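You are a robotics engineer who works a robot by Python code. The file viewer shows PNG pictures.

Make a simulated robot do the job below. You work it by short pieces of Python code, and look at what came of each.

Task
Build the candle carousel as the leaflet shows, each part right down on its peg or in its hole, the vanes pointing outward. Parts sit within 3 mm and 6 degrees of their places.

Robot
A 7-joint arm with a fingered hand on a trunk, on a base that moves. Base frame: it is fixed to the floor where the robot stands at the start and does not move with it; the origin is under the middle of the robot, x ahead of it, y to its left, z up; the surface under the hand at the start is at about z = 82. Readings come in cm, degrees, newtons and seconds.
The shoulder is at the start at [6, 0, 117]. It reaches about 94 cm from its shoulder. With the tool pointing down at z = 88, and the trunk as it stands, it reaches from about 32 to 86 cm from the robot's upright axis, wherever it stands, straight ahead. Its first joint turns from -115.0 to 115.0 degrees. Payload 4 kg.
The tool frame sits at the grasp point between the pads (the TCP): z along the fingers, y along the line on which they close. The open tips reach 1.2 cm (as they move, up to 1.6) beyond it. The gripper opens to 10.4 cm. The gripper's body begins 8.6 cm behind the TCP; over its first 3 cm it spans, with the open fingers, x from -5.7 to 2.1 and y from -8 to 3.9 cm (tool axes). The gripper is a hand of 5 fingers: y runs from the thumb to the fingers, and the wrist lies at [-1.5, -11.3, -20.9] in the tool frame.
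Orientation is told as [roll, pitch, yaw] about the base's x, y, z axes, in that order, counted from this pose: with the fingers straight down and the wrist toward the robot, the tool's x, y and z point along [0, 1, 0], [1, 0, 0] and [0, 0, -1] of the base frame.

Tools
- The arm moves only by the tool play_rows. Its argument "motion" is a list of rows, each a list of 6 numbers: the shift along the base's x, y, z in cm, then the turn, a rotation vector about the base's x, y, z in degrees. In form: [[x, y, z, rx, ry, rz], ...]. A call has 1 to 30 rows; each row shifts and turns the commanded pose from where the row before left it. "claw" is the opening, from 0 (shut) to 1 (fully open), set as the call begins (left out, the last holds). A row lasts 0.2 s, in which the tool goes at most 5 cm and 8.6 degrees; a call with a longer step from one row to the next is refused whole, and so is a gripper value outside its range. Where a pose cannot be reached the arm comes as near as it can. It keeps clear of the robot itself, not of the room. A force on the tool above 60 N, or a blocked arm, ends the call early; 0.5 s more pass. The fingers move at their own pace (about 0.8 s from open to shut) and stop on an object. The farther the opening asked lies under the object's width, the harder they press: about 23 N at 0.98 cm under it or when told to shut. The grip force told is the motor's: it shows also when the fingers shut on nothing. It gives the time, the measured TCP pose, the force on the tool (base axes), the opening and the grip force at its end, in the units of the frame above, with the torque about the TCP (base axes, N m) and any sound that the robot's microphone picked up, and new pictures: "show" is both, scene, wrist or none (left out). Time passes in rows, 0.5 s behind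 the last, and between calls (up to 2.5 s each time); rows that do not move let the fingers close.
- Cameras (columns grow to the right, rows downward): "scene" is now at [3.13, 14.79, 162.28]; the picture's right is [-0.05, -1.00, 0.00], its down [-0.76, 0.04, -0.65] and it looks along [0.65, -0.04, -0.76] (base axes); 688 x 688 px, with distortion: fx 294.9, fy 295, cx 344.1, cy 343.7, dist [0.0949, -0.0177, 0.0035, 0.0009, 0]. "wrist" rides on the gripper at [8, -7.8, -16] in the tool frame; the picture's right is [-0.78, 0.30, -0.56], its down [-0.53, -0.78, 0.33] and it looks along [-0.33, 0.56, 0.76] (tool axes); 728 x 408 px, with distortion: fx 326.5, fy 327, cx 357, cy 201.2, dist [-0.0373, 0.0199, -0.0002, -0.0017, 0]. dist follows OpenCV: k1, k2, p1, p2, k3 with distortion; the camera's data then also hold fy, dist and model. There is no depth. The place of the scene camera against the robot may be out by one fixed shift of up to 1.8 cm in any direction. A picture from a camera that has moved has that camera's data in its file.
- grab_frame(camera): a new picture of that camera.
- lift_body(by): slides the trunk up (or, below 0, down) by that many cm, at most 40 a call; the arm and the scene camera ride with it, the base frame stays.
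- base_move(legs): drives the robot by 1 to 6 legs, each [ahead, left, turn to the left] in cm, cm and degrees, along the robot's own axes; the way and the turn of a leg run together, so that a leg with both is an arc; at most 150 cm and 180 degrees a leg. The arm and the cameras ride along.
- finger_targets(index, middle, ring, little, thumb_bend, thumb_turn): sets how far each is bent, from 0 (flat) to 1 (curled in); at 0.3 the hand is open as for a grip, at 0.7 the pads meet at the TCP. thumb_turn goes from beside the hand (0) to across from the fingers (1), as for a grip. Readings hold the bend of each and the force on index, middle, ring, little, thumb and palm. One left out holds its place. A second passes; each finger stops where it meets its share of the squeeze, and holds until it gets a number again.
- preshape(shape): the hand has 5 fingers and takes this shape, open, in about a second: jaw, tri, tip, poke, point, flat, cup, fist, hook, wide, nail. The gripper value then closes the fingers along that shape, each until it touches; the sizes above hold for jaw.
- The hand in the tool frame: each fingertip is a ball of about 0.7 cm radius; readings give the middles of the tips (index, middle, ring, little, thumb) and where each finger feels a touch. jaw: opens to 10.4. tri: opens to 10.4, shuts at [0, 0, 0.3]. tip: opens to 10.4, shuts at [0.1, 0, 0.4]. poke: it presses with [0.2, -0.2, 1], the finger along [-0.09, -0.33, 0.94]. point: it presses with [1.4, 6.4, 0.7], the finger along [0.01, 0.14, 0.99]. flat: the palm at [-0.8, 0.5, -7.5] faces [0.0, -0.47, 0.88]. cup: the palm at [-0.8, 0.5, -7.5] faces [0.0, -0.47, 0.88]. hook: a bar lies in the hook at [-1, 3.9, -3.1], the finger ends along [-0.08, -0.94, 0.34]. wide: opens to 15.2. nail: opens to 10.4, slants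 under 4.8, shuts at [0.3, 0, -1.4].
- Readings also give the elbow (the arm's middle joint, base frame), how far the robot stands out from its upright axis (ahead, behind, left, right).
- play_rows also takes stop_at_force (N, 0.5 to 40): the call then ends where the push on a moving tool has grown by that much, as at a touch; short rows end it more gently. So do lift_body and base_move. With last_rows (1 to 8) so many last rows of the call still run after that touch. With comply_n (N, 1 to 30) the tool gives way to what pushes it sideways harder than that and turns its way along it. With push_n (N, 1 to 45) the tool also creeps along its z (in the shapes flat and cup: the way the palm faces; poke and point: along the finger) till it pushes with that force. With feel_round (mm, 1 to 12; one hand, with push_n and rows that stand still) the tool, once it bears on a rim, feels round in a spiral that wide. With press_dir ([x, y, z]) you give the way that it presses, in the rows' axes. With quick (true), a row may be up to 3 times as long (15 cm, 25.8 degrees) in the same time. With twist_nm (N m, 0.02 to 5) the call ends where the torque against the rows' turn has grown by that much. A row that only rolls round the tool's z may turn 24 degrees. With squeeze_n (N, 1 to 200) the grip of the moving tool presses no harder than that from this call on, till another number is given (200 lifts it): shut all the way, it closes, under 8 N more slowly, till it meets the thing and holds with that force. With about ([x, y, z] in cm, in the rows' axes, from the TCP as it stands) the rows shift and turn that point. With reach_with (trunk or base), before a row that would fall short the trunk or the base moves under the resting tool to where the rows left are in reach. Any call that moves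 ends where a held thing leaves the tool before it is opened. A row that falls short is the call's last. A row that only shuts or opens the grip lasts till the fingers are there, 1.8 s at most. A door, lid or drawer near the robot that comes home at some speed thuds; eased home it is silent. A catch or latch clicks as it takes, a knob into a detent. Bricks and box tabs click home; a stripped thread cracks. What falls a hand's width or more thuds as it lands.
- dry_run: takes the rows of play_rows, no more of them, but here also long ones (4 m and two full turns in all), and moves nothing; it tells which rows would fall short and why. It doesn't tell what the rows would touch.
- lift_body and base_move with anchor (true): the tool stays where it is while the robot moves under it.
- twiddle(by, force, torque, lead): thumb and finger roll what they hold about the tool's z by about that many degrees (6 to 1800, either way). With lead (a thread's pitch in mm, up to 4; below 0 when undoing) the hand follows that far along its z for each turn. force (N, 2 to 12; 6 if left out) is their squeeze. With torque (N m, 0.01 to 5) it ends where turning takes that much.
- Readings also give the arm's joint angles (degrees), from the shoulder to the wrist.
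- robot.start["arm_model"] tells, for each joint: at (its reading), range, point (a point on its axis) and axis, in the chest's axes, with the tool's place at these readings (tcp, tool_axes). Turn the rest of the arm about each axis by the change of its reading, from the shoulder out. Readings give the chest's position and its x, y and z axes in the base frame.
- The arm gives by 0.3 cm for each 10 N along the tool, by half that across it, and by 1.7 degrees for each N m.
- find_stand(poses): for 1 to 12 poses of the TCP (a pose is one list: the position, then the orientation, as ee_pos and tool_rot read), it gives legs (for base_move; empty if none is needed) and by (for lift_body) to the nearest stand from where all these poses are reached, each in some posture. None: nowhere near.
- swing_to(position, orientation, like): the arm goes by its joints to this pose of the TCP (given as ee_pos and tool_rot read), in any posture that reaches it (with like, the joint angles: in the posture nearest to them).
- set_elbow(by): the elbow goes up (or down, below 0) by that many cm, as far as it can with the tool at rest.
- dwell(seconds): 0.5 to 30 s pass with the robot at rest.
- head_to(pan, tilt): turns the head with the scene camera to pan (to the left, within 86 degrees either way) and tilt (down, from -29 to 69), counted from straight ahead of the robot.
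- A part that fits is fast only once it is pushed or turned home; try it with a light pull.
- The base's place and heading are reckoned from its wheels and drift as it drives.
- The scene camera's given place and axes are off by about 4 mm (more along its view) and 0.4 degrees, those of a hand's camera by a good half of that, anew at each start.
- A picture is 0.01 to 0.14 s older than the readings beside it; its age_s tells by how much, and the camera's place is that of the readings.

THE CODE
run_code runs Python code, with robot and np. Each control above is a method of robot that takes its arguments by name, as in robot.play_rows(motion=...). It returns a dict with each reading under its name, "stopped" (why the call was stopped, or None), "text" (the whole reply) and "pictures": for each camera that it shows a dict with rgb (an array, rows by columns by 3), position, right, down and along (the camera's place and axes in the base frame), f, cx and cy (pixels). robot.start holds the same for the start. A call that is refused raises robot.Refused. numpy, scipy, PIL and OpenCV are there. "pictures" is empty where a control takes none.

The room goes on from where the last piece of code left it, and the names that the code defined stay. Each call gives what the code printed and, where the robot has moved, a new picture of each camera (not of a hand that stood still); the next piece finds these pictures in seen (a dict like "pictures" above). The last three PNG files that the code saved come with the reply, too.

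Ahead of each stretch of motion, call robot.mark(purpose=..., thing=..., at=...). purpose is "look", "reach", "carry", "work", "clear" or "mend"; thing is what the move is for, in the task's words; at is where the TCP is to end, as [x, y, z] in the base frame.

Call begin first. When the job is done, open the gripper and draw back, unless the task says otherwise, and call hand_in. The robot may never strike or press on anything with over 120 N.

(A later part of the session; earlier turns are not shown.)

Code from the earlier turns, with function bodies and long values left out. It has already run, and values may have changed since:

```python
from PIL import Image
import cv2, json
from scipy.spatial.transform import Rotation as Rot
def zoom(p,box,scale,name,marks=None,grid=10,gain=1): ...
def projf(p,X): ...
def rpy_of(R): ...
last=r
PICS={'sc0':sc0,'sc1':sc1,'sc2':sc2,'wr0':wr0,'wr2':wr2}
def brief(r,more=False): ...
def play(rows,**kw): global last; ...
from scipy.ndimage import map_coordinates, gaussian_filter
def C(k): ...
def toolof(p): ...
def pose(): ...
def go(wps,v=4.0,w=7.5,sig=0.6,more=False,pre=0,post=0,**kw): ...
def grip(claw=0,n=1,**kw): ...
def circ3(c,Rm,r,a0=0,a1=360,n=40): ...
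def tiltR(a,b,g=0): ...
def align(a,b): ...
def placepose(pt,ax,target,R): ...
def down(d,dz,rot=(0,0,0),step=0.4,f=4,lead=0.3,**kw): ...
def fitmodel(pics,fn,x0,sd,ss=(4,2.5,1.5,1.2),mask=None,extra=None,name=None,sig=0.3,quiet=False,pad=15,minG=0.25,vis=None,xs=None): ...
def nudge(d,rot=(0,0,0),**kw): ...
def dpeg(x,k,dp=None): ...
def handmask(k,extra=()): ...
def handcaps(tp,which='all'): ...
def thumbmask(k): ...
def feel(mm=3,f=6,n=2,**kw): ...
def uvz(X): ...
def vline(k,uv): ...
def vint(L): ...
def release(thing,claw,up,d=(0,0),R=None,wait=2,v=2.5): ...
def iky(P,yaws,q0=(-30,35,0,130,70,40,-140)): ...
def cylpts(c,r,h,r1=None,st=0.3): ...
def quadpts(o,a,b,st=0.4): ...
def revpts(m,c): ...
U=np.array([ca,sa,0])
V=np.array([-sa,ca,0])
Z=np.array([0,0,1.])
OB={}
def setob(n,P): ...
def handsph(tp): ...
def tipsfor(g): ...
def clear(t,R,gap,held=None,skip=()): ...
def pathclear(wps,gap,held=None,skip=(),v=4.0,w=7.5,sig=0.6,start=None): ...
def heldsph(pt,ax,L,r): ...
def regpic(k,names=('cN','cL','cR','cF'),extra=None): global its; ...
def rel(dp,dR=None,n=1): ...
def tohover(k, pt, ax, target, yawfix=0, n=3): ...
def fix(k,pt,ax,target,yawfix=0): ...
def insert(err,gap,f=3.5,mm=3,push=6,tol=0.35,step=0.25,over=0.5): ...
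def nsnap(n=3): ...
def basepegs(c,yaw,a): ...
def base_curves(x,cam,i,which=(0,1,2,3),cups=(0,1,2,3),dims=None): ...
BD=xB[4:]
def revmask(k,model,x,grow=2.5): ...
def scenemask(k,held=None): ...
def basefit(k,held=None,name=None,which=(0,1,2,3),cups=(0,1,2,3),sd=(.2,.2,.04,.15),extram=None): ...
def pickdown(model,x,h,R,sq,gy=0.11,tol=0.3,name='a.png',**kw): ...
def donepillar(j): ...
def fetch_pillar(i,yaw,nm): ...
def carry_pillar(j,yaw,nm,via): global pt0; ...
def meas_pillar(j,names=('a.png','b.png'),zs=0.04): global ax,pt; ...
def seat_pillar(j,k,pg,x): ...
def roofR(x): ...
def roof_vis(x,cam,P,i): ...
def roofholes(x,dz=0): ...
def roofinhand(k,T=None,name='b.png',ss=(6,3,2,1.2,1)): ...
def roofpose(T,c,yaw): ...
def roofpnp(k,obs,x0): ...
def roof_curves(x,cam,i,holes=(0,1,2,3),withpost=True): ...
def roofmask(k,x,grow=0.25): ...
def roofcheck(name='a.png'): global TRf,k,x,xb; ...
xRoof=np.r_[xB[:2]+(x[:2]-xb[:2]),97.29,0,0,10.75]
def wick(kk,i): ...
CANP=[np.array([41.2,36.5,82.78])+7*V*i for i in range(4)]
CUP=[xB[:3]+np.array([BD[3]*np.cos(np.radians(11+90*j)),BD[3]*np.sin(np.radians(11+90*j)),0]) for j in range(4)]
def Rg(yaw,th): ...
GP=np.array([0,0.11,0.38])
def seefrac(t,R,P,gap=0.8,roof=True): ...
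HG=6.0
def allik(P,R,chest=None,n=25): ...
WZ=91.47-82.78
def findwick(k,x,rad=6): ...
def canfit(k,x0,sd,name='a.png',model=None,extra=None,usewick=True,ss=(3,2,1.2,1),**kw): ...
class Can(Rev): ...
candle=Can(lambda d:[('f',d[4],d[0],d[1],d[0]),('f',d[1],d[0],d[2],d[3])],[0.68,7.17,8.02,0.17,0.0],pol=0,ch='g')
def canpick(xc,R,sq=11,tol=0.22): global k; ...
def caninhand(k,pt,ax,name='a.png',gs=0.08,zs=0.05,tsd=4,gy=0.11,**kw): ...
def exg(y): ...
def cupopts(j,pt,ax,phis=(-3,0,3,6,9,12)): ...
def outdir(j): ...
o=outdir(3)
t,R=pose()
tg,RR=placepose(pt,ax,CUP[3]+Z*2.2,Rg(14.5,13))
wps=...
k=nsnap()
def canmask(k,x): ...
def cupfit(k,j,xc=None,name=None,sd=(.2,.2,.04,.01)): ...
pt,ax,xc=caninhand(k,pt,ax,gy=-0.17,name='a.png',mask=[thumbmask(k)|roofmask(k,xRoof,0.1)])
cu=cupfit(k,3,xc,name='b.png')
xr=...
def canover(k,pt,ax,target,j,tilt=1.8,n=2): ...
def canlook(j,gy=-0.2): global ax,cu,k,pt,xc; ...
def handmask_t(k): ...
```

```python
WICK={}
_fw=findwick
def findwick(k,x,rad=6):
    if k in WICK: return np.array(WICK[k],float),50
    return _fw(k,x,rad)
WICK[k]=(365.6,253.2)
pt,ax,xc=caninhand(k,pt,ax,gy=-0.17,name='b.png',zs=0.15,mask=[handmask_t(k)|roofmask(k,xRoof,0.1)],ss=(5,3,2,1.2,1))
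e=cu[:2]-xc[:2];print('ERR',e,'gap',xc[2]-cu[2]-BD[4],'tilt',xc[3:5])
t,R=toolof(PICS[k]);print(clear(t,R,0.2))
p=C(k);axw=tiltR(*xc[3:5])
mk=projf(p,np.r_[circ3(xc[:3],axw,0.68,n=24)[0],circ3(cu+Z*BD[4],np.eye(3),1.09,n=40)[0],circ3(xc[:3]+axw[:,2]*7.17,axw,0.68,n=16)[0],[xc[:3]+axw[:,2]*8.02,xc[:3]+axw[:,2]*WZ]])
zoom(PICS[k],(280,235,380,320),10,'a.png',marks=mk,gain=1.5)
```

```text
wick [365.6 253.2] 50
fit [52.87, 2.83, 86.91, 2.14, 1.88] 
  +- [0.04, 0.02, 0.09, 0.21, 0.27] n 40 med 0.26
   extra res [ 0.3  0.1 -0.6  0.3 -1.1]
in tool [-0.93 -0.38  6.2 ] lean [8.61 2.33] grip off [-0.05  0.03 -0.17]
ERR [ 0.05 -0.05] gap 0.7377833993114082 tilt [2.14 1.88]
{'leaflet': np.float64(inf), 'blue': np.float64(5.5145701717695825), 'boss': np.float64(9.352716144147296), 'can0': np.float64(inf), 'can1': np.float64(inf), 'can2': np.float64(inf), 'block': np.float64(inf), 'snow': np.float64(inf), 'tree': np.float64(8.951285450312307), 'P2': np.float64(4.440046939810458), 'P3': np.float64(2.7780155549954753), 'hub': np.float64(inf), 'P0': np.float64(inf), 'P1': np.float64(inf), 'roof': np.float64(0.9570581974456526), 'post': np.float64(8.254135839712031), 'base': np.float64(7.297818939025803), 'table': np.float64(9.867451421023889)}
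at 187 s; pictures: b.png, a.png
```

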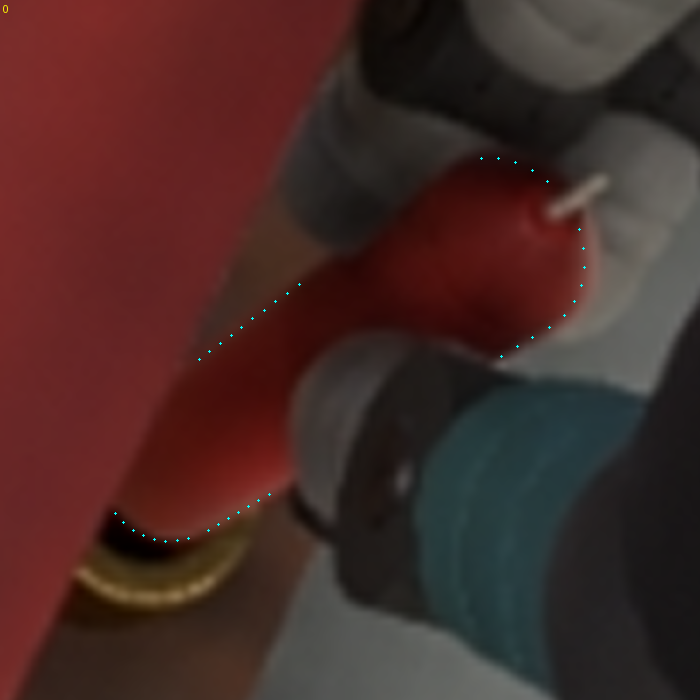

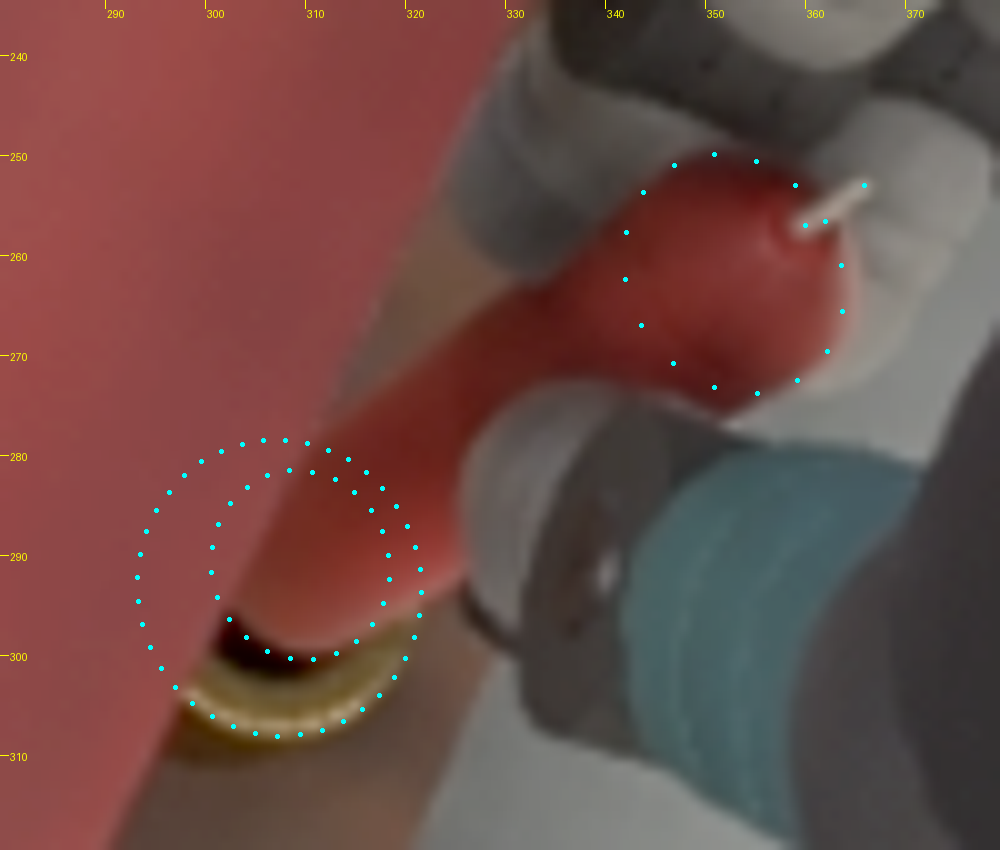

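```python
t0,_=pose()
r=down((0.03-0.14,-0.04+0.04),2.2+0.4,rot=(-0.4,-1.3,0),step=0.25,lead=0.05,f=3)
t,_=pose();print('sunk',t0[2]-t[2])
k=nsnap();zoom(PICS[k],(260,215,400,330),8,'a.png',gain=1.5)
```

```text
time_s 189.7 | stopped stopped in row 12: the force on the tool changed by as much as was asked; the commanded pose now lies on the row's line, as far along as the tool got | ee_pos [52.94, 2.75, 91.09] | tool_rot [10.3, -2.1, 14.8] | wrist_force [0.2, -0.1, 0.9] | moment [0.02, 0.0, -0.04] | finger_gap 0.19 | grasp_force 10.7 | finger forces [9.8, 6.8, 0.1, 0.0, 10.1, 0.0] | joint angles [-39.5, 38.4, -26.4, 144.9, 154.1, 45.4, -141.4]
tips [[0.78, 0.48, 0.48], [-0.81, 0.65, 0.34], [-2.48, -0.36, -6.61], [-3.73, -0.5, -7.11], [-0.04, -1.32, 0.21]]
   > touch: [[0.48, 0.38, 0.37], [-0.62, 0.4, 0.53], -, -, [-0.1, -0.72, 0.26]]
   > joints allow a turn about the tool's z of: [10.0, -250.0]
   > stopped in row 12: the force on the tool changed by as much as was asked; the commanded pose now lies on the row's line, as far along as the tool got
   true [53.04  2.69 91.1 ] [10.26 -2.04 14.75] moved [-0.16  0.08 -2.08]
sunk 2.0795527567034924
at 190 s; pictures: scene, wrist, a.png
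```

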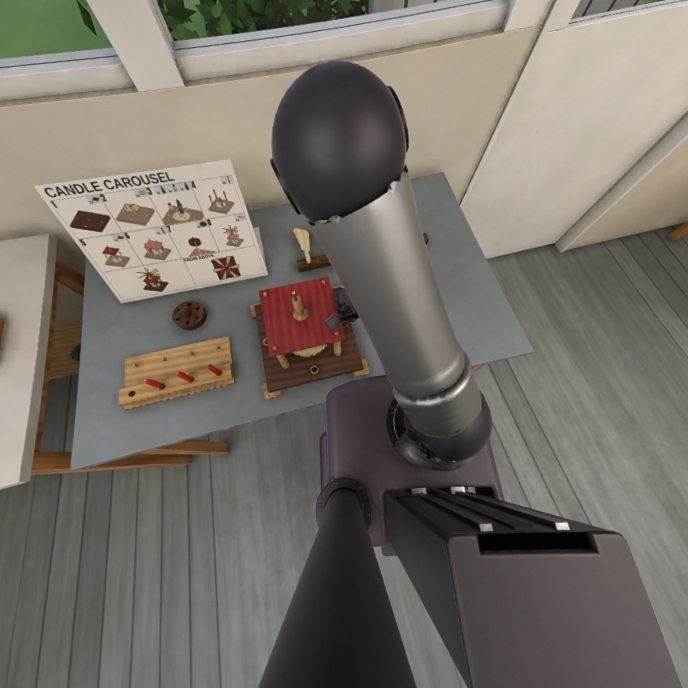

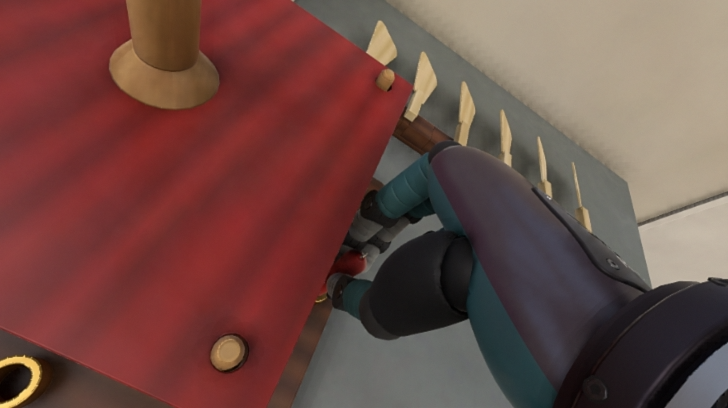

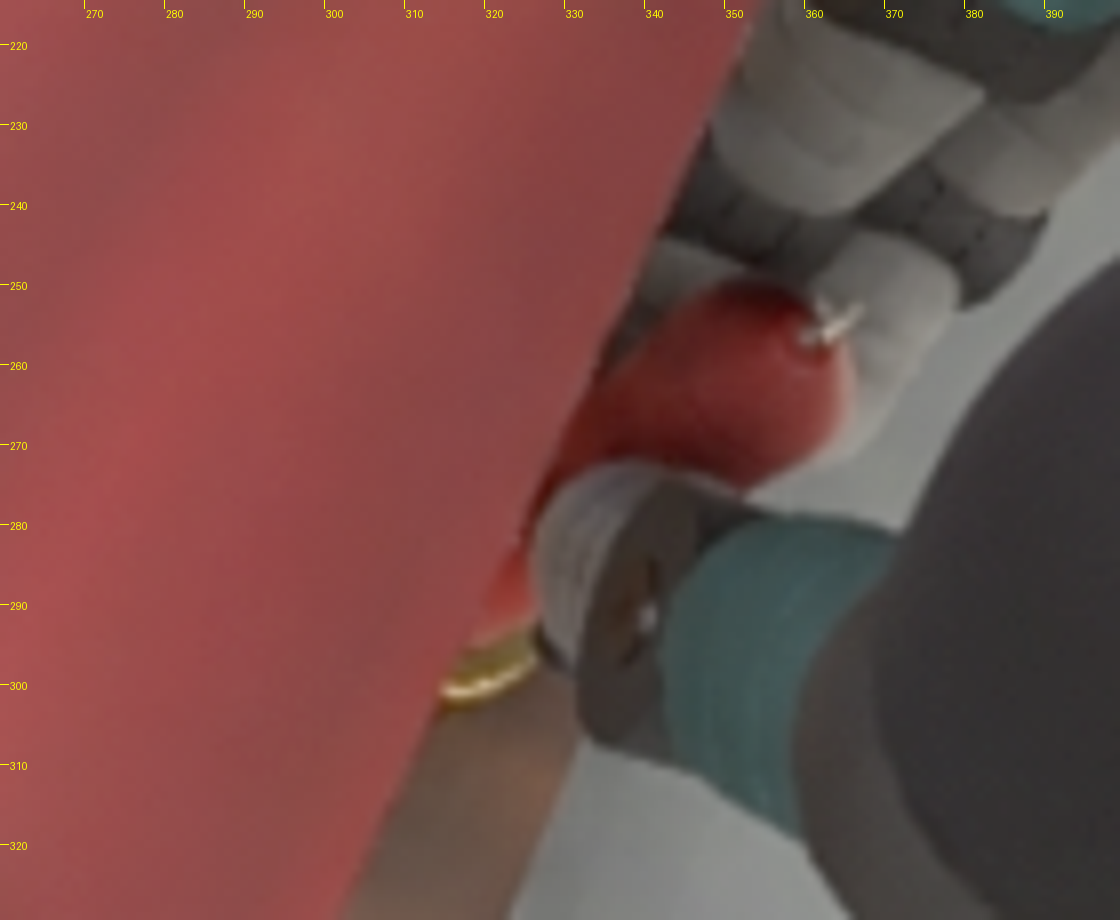

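```python
TH_=20
def setcan(name,c): setob(name,np.r_[cylpts(c,0.68,7.2),cylpts(c+Z*7.2,0.68,1.5,0.05)])
setcan('cR',CUP[3]+Z*0.05)
t,R=pose();o=outdir(3)
w1=[(t+o*1.2+Z*1.0,R,1.2),(t+o*3.0+Z*5,R,2.5),(t+o*3.2+Z*11,R,3.5)]
R2=Rg(98,TH_);tp2=CANP[2]+Z*HG-R2@GP
w2=[(np.array([60,4,108.]),Rg(30,13),4.3),(np.array([61,19,109.]),Rg(60,15),4.6),(np.array([50,37,106.]),Rg(85,18),4.6),(tp2+Z*9,R2,4.0),(tp2+Z*4.0,R2,2.5)]
rows=pathclear(w1+w2,3.2)
```

```text
rows 26 clear {'P2': (3.69, 0), 'P3': (2.17, 0), 'roof': (1.07, 0), 'cR': (0.83, 0), 'can1': (3.67, 25), 'can2': (1.81, 25)}
every row is in reach
at 190 s; pictures: scene, wrist
```

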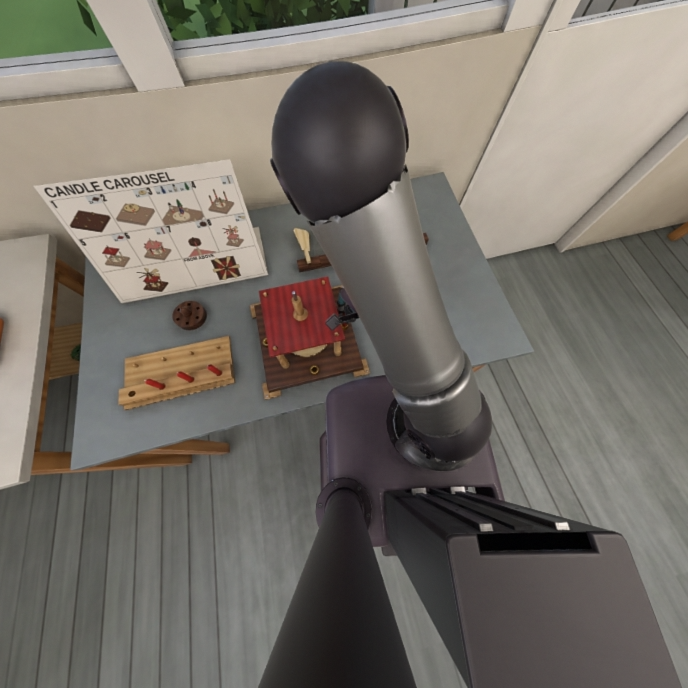

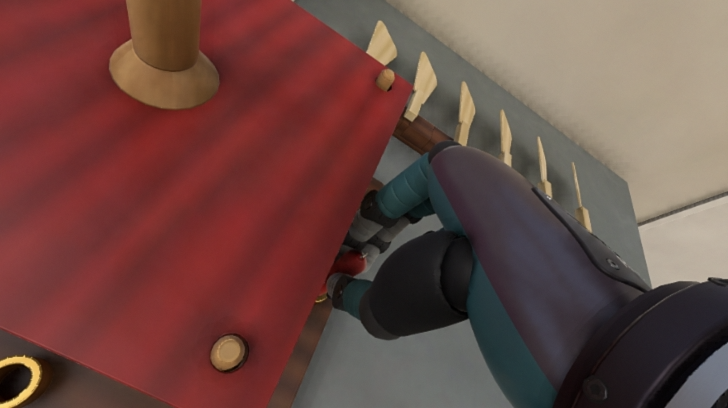

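```python
robot.mark(purpose="clear",thing="candle",at=w1[-1][0].round(1).tolist())
r=go(w1,pre=2,claw=0.32,sig=0.45)
k=nsnap();kc=k
candle.lo=1.8;candle.bot=0;candle.pol=0;candle.ch='g';candle.d[0]=0.68
xs=canfit(k,np.r_[CUP[3]+Z*0.05,0,0],[.1,.1,.5,2,2],name='a.png',mask=[handmask(k)]);print(xs[:3]-CUP[3])
robot.mark(purpose="reach",thing="candle",at=tp2.round(1).tolist())
r=go(w2)
k=nsnap();candle.lo=2.7
xc=canfit(k,np.r_[CANP[2]+[0.12,0.1,0],0,0],[.3,.3,.05,.7,.7],name='b.png',ss=(5,3,2,1.2));print(xc[:3]-CANP[2])
zoom(PICS[kc],(150,100,450,408),3,'c.png',grid=50)
```

```text
time_s 192.9 | stopped None | ee_pos [53.46, -0.25, 101.97] | tool_rot [10.4, -2.0, 14.7] | wrist_force [0.2, 0.6, -0.7] | moment [-0.01, 0.03, -0.04] | finger_gap 3.53 | grasp_force 0.0 | finger forces [0.0, 0.0, 0.0, 0.0, 0.0, 0.0] | joint angles [-31.9, 4.9, -27.8, 145.4, 114.8, 18.4, -116.6]
   > joints allow a turn about the tool's z of: [10.0, -240.0]
   true [ 53.58  -0.44 101.98] [10.24 -2.07 14.71]
wick [265.08 279.76] 38.9
fit [52.86, 2.72, 85.11, 0.15, -1.77] 
  +- [0.08, 0.03, 0.29, 0.26, 0.82] n 64 med 0.22
   extra res [ 0.5 -0.3]
[-0.01 -0.16  0.46]
time_s 197.5 | stopped None | ee_pos [38.58, 50.24, 93.19] | tool_rot [20.4, 0.1, 98.0] | wrist_force [0.3, -0.3, 0.0] | moment [-0.01, -0.01, 0.01] | finger_gap 3.53 | grasp_force 0.1 | finger forces [0.0, 0.0, 0.0, 0.0, 0.0, 0.0] | joint angles [-62.0, 58.8, 1.1, 72.2, 57.7, 41.7, -71.0]
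   > joints allow a turn about the tool's z of: [140.0, -70.0]
   true [38.67 50.2  93.16] [20.37  0.12 98.06]
wick [342.05 270.78] 41.3
fit [38.66, 50.44, 82.79, 0.14, -0.01] 
  +- [0.03, 0.08, 0.05, 0.58, 0.27] n 54 med 0.10
   extra res [ 0.4 -0.3]
[0.13 0.19 0.01]
at 198 s; pictures: scene, wrist, a.png, b.png, c.png
```

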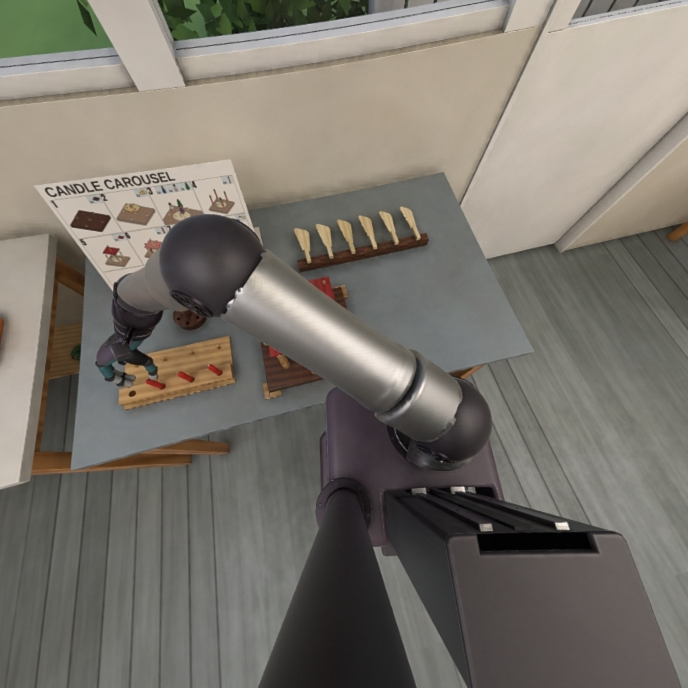

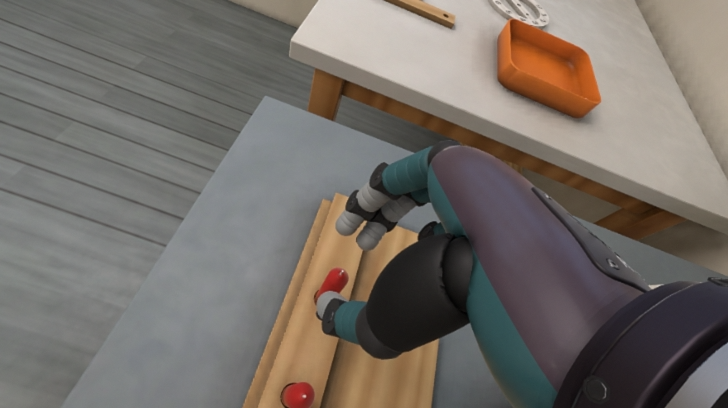

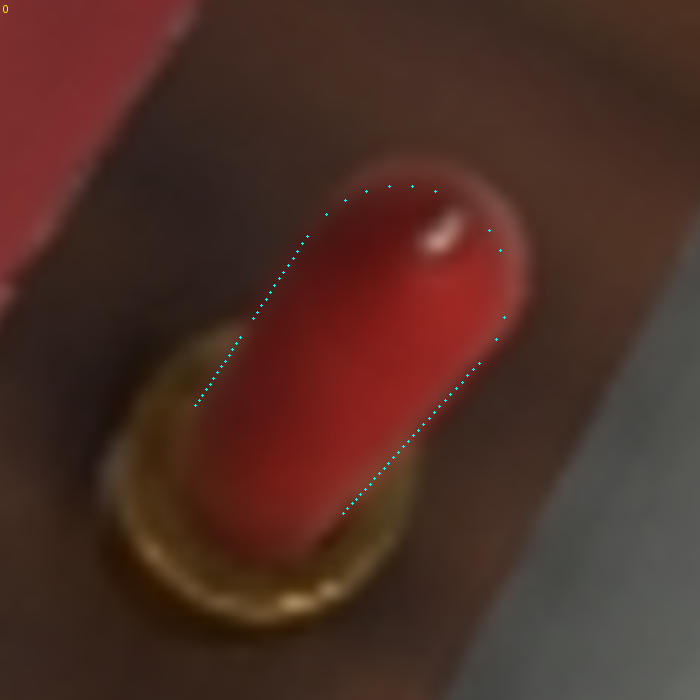

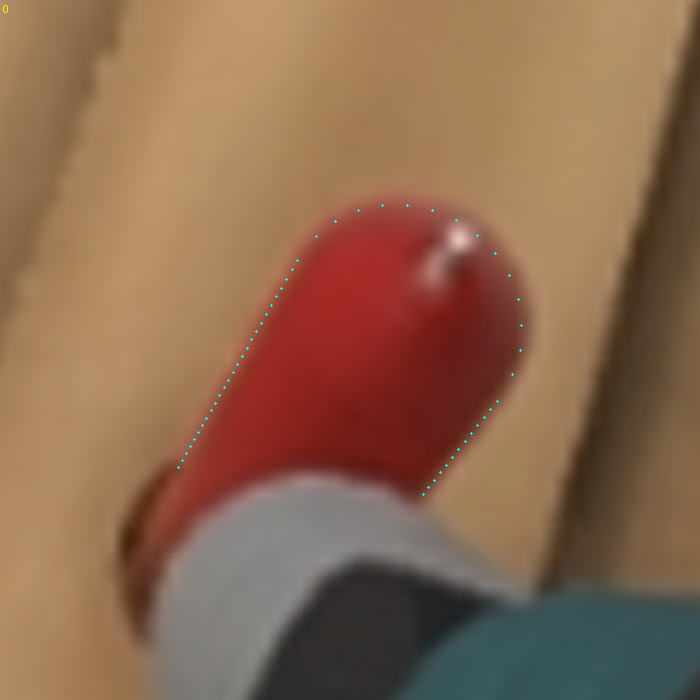

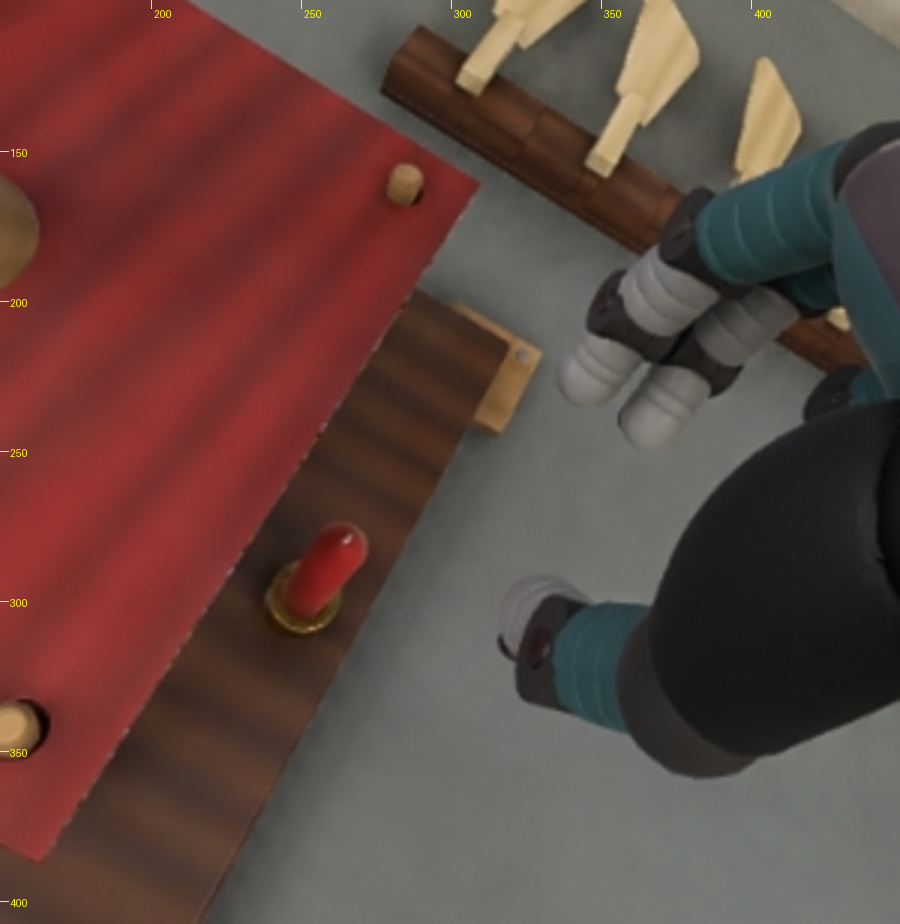

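```python
GP=np.array([0,-0.05,0.38])
def cantake(xc,R,j,sq=10,up=6):
    global k,pt,ax
    xc,d=canpick(xc,R)
    t,R_=toolof(PICS[k]);pt=R_.T@(xc[:3]-t);ax=R_.T@tiltR(*xc[3:5])[:,2]
    if np.linalg.norm(d)>0.25: nudge(d);pt=pt-R_.T@d
    grip(0,squeeze_n=sq)
    if last['finger forces'][4]<2: print('NO GRIP');return xc
    t,R_=pose();robot.mark(purpose="carry",thing="candle",at=(CUP[j]+Z*6.4).round(1).tolist())
    go([(t+Z*2.5,R_,1.2),(t+Z*up,R_,2.5)],sig=0.4,more=True)
    k=nsnap();candle.lo=0.2;candle.bot=1
    L=(GP-pt)@ax;a=np.radians(TH_-3);ax=np.array([np.sin(a),0.02,-np.cos(a)]);pt=GP-ax*L
    pt,ax,xc=caninhand(k,pt,ax,gy=-0.08,name='b.png',ss=(5,3,2,1.2,1));return xc
xc=cantake(xc,R2,0);OB.pop('can2',None)
```

```text
time_s 198.9 | stopped None | ee_pos [38.68, 50.49, 89.12] | tool_rot [19.8, -0.2, 97.9] | wrist_force [-0.7, 0.0, 0.6] | moment [0.02, -0.03, 0.02] | finger_gap 3.53 | grasp_force 0.0 | finger forces [0.0, 0.0, 0.0, 0.0, 0.0, 0.0] | joint angles [-61.7, 63.6, 2.0, 70.5, 60.2, 39.1, -75.2]
   > joints allow a turn about the tool's z of: [140.0, -60.0]
   true [38.64 50.47 89.12] [19.86 -0.28 97.88]
wick [355.79 251.68] 38.0
fit [38.62, 50.31, 82.81, 0.18, -0.07] 
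  +- [0.02, 0.07, 0.07, 0.54, 0.21] n 65 med 0.09
   extra res [0.2 0.2]
off [ 0.1  -0.12  0.05] in tool [-0.06 -0.13 -0.07]
time_s 200.8 | stopped None | ee_pos [38.68, 50.49, 89.09] | tool_rot [19.8, -0.2, 97.9] | wrist_force [-0.2, 0.2, 0.5] | moment [0.01, -0.03, 0.03] | finger_gap 0.56 | grasp_force 6.4 | finger forces [2.8, 5.6, 0.0, 0.0, 6.9, 0.0] | joint angles [-61.7, 63.6, 2.0, 70.5, 60.2, 39.1, -75.3]
tips [[0.93, 0.69, 0.4], [-0.88, 0.79, 0.4], [-2.5, -0.68, -5.82], [-3.55, -0.81, -6.54], [0.0, -1.33, 0.28]]
   > mean force: [0.03, -0.03, 0.04]
   > touch: [[0.43, 0.29, 0.33], [-0.47, 0.41, 0.71], -, -, [-0.08, -0.8, 0.29]]
   > joints allow a turn about the tool's z of: [140.0, -60.0]
   true [38.64 50.47 89.08] [19.82 -0.28 97.9 ]
time_s 202.6 | stopped None | ee_pos [38.71, 50.39, 95.17] | tool_rot [19.8, -0.2, 97.9] | wrist_force [-0.5, 0.2, -0.2] | moment [0.0, -0.01, -0.01] | finger_gap 0.42 | grasp_force 7.3 | finger forces [2.6, 4.8, 0.0, 0.0, 6.9, 0.0] | joint angles [-62.4, 56.6, 0.5, 72.5, 56.8, 42.4, -69.4]
tips [[0.93, 0.69, 0.4], [-0.73, 0.67, 0.47], [-2.56, -0.49, -6.55], [-3.71, -0.5, -7.14], [0.11, -1.42, 0.3]]
   > touch: [[0.44, 0.34, 0.33], [-0.52, 0.28, 0.59], -, -, [-0.01, -0.87, 0.25]]
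   > joints allow a turn about the tool's z of: [140.0, -70.0]
   true [38.8  50.42 95.25] [19.84 -0.27 97.88]
wick [358.47 249.78] 59.4
fit [38.42, 50.0, 88.95, -2.64, 2.76] 
  +- [0.01, 0.02, 0.05, 0.19, 0.14] n 60 med 0.11
   extra res [-0.3 -0.3 -0.1 -0.6  0.1]
in tool [-1.73 -0.38  6.07] lean [16.72  2.5 ] grip off [-0.01 -0.04  0.  ]
at 203 s; pictures: scene, wrist, a.png, b.png
```

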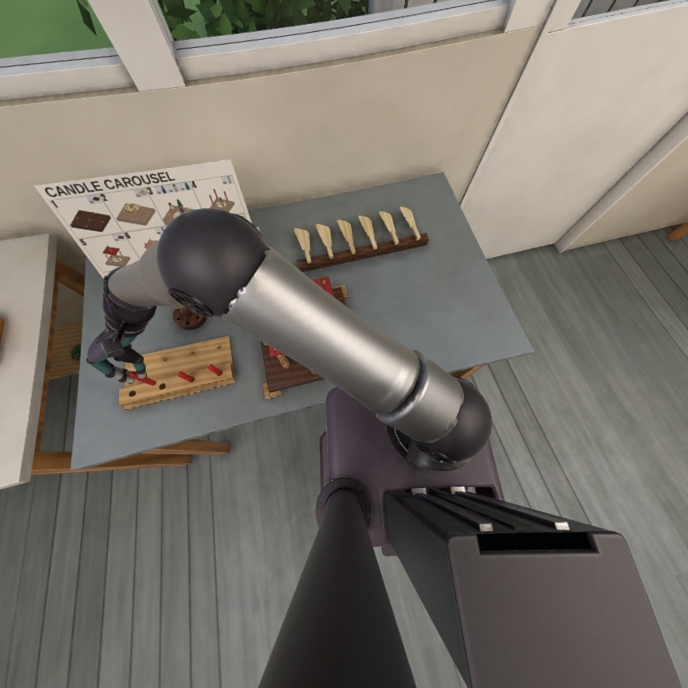

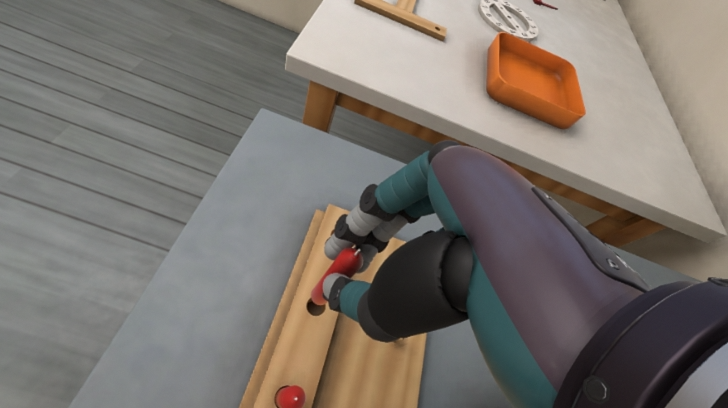

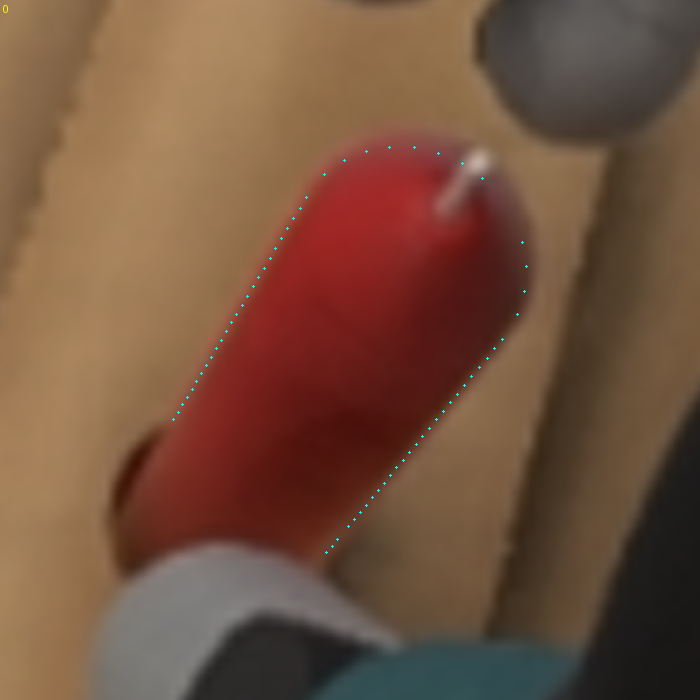

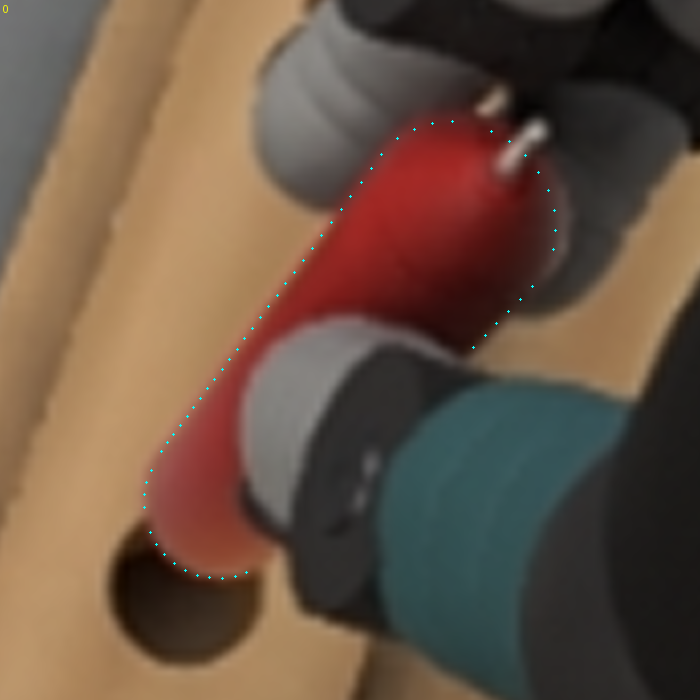

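```python
setob('vanes',np.r_[quadpts(np.array([73.3,16,87.0]),-40*V,4*U,0.6),quadpts(np.array([73.3,16,89.0])+4*U,-40*V,10*U,0.6)])
cupopts(0,pt,ax,(0,3,6))
def predpose(pt,ax,j,yaw,dth=-2,h=2.15):
    L=(GP-pt)@ax;a2=Rot.from_euler('y',-dth,degrees=True).as_matrix()@ax;p2=pt+(ax-a2)*L
    return placepose(p2,a2,CUP[j]+Z*h,Rg(yaw,15))
tg,RF=predpose(pt,ax,0,104.5);o=outdir(0);print(rpy_of(RF))
t,R=pose()
wps=[(t+[3,-3,6],R,3.5),(np.array([53,33,106.]),Rg(101,17),4.6),(np.r_[(tg+o*2.2+V*4)[:2],106.5],RF,4.0),(tg+o*2.4+Z*6,RF,3.5),(tg+o*1.8+Z*1.5,RF,2.5),(tg+o*0.25,RF,1.2)]
rows=pathclear(wps,0.4,held=heldsph(pt,ax,8,0.68))
```

```text
0 1.19 roof 0.9375 1.0
3 1.0 roof 0.9375 1.0
6 0.82 roof 0.9375 1.0
[ 14.74  -2.5  104.51]
rows 19 clear {'can1': (4.32, 2), 'block': (4.08, 0), 'table': (4.71, 18), 'roof': (1.12, 18), 'P0': (3.02, 18), 'tree': (4.49, 18), 'P3': (4.43, 18), 'base': (2.15, 18)}
every row is in reach
at 203 s; pictures: scene, wrist
```

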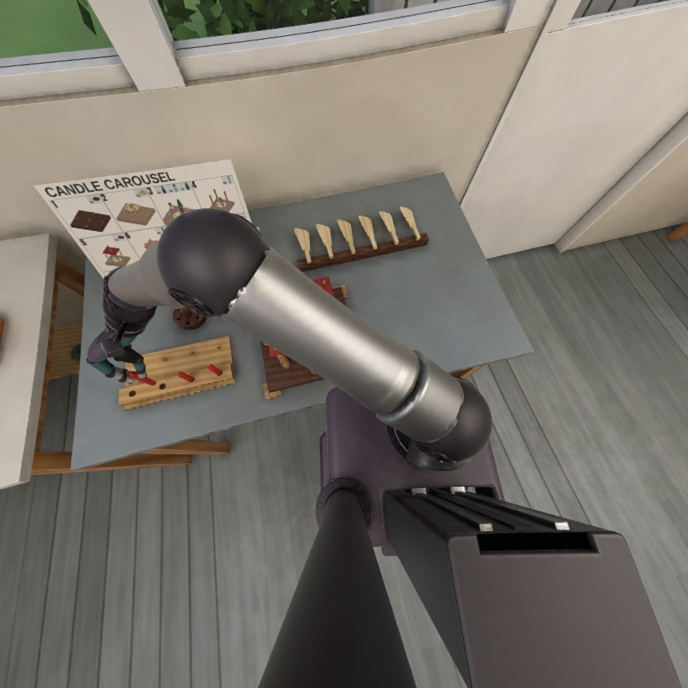

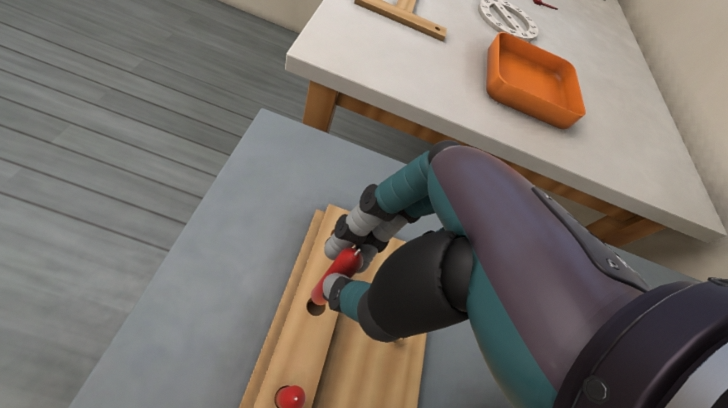

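```python
from scipy.ndimage import gaussian_filter,label
def findwick(k,x,rad=8):
    if k in WICK: return np.array(WICK[k],float),50
    p=C(k);a=tiltR(x[3],x[4])[:,2];u=projf(p,x[:3]+a*(WZ-0.3))[0];d=projf(p,x[:3]+a*WZ)[0]-u;d/=np.linalg.norm(d)
    G=p['rgb'][...,1].astype(float);D=gaussian_filter(G,0.6)-gaussian_filter(G,1.8)
    uu,vv=np.meshgrid(np.arange(-rad,rad+.01,.2)+u[0],np.arange(-rad,rad+.01,.2)+u[1])
    S=map_coordinates(D,[vv,uu],order=3);perp=np.abs((uu-u[0])*d[1]-(vv-u[1])*d[0]);S=S*np.exp(-(perp/5)**2)
    j=np.unravel_index(S.argmax(),S.shape);L,n=label(S>0.3*S[j]);m=L==L[j]
    s=(uu-u[0])*d[0]+(vv-u[1])*d[1];smax=s[m].max();mm=m&(s>smax-2.2)
    w=np.array([np.average(uu[mm],weights=S[mm]),np.average(vv[mm],weights=S[mm])]);return w,S[j]
r=go(wps,more=True)
candle.pol=-1;candle.ch='rg';candle.d[0]=0.66
e=canlook(0,gy=-0.12)
```

```text
time_s 206.9 | stopped None | ee_pos [61.7, 15.57, 92.85] | tool_rot [14.7, -2.3, 104.6] | wrist_force [-0.1, -0.6, 0.5] | moment [0.0, -0.02, 0.01] | finger_gap 0.23 | grasp_force 7.0 | finger forces [2.8, 5.0, 0.1, 0.0, 7.2, 0.0] | joint angles [-23.0, 52.3, -7.4, 86.7, 51.7, 66.1, -114.8]
tips [[0.93, 0.69, 0.4], [-0.9, 0.68, 0.42], [-2.56, -0.49, -6.55], [-3.71, -0.5, -7.14], [0.11, -1.42, 0.3]]
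   > touch: [[0.48, 0.4, 0.31], [-0.49, 0.28, 0.54], -, -, [-0.04, -0.85, 0.31]]
   > joints allow a turn about the tool's z of: [260.0, -120.0]
   true [61.71 15.52 92.94] [ 14.82  -2.31 104.62]
wick [360.1  249.49] 32.0
fit [61.7, 15.3, 86.63, -0.95, -0.39] 
  +- [0.01, 0.03, 0.05, 0.21, 0.16] n 51 med 0.19
   extra res [ 0.1  0.3 -0.2 -0.  -0.2]
in tool [-1.55 -0.47  6.11] lean [14.93  3.33] grip off [-0.01 -0.   -0.01]
fit [61.42, 15.48, 84.65] 
  +- [0.01, 0.02, 0.04] n 32 med 0.19
cup off [ 0.02 -0.06  0.  ]
ERR [-0.28  0.18] gap 0.457795385870722 tilt [-0.95 -0.39]
at 207 s; pictures: scene, wrist, a.png
```

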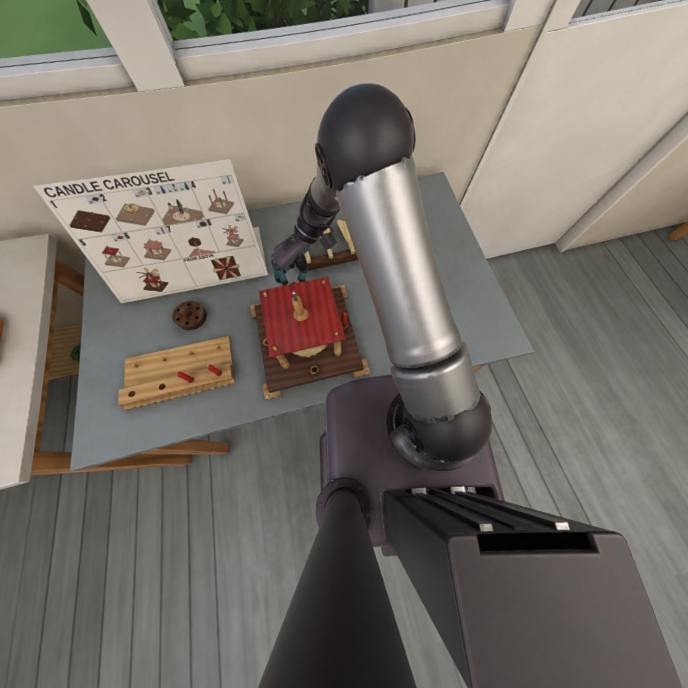

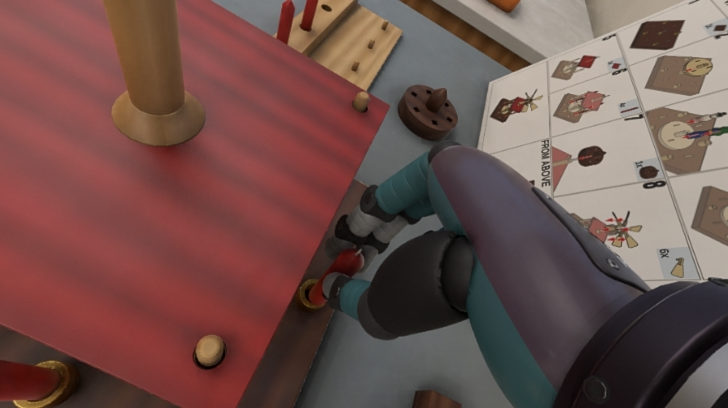

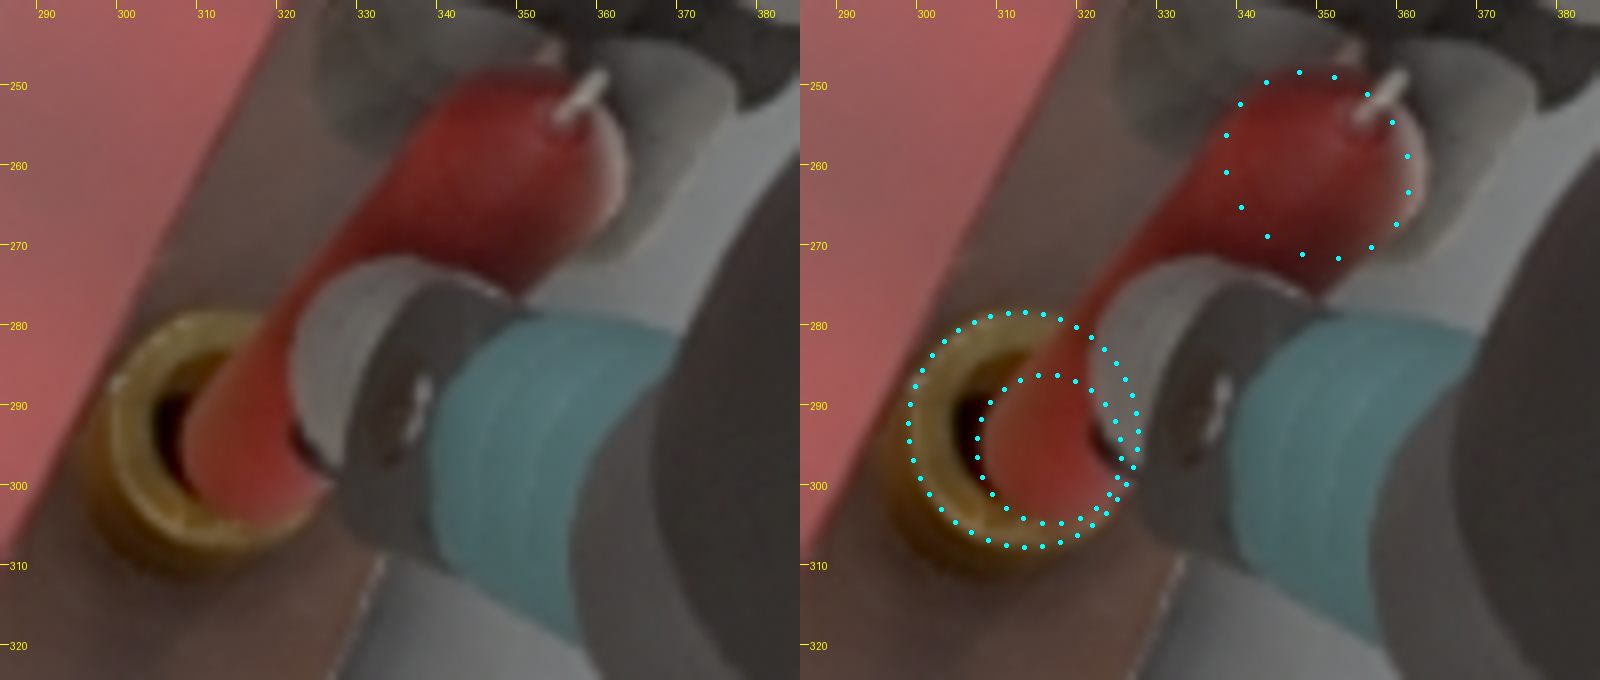

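```python
def caninsert(j,e,tolerr=0.16):
    global k
    gap=xc[2]-cu[2]
    if np.linalg.norm(e)>tolerr: print('not lowered');return None
    t0,_=pose();r=down(e,gap+0.4,step=0.25,lead=0.05,f=2.8);t,_=pose();left=gap-(t0[2]-t[2]);print('left',left)
    k=nsnap();zoom(PICS[k],(260,215,400,330),8,'b.png',gain=1.5);return left
canover(k,pt,ax,cu+Z*(BD[4]+0.4),0,tilt=0.3,n=1)
e=canlook(0,gy=-0.12)
left=caninsert(0,e)
```

```text
time_s 207.6 | stopped None | ee_pos [61.55, 15.84, 92.93] | tool_rot [15.5, -3.2, 104.6] | wrist_force [-0.1, 0.0, -0.3] | moment [-0.03, 0.03, 0.02] | finger_gap 0.23 | grasp_force 7.0 | finger forces [2.9, 5.0, 0.0, 0.0, 7.3, 0.0] | joint angles [-22.5, 52.7, -6.9, 86.4, 52.1, 66.9, -114.9]
tips [[0.93, 0.69, 0.4], [-0.9, 0.68, 0.42], [-2.56, -0.49, -6.55], [-3.71, -0.5, -7.14], [0.11, -1.42, 0.3]]
   > touch: [[0.43, 0.3, 0.27], [-0.51, 0.3, 0.59], -, -, [-0.02, -0.79, 0.32]]
   > joints allow a turn about the tool's z of: [260.0, -120.0]
   asked [-0.2   0.08 -0.06] moved [-0.26  0.14 -0.12] pt err [-0.07  0.04 -0.06]
wick [360.17 249.98] 68.2
fit [61.34, 15.49, 86.52, -0.16, 0.57] 
  +- [0.01, 0.02, 0.05, 0.2, 0.16] n 51 med 0.19
   extra res [-0.2  0.3 -0.1 -0.4 -0.1]
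in tool [-1.53 -0.49  6.1 ] lean [14.79  3.29] grip off [-0.01 -0.03 -0.  ]
fit [61.34, 15.37, 84.65] 
  +- [0.01, 0.02, 0.04] n 35 med 0.19
cup off [-0.06 -0.17  0.  ]
ERR [-0.   -0.12] gap 0.3425738581259141 tilt [-0.16  0.57]
time_s 210.4 | stopped stopped in row 10: the force on the tool changed by as much as was asked; the commanded pose now lies on the row's line, as far along as the tool got | ee_pos [61.45, 15.74, 90.96] | tool_rot [15.5, -3.4, 104.5] | wrist_force [-1.1, -0.1, 0.2] | moment [0.02, 0.02, 0.0] | finger_gap 0.34 | grasp_force 8.5 | finger forces [2.7, 5.7, 0.0, 0.0, 8.3, 0.1] | joint angles [-21.8, 55.1, -6.1, 85.8, 52.3, 65.5, -116.2]
tips [[0.93, 0.69, 0.4], [-0.9, 0.68, 0.42], [-2.56, -0.49, -6.55], [-3.71, -0.5, -7.14], [0.0, -1.29, 0.26]]
   > touch: [[0.52, 0.25, 0.33], [-0.66, 0.31, 0.68], -, -, [-0.14, -0.83, 0.33]]
   > joints allow a turn about the tool's z of: [260.0, -120.0]
   > stopped in row 10: the force on the tool changed by as much as was asked; the commanded pose now lies on the row's line, as far along as the tool got
   true [61.56 15.7  91.  ] [ 15.44  -3.43 104.69] moved [ 0.11  0.04 -1.83]
left 0.037901902017523526
at 210 s; pictures: scene, wrist, a.png, b.png
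```

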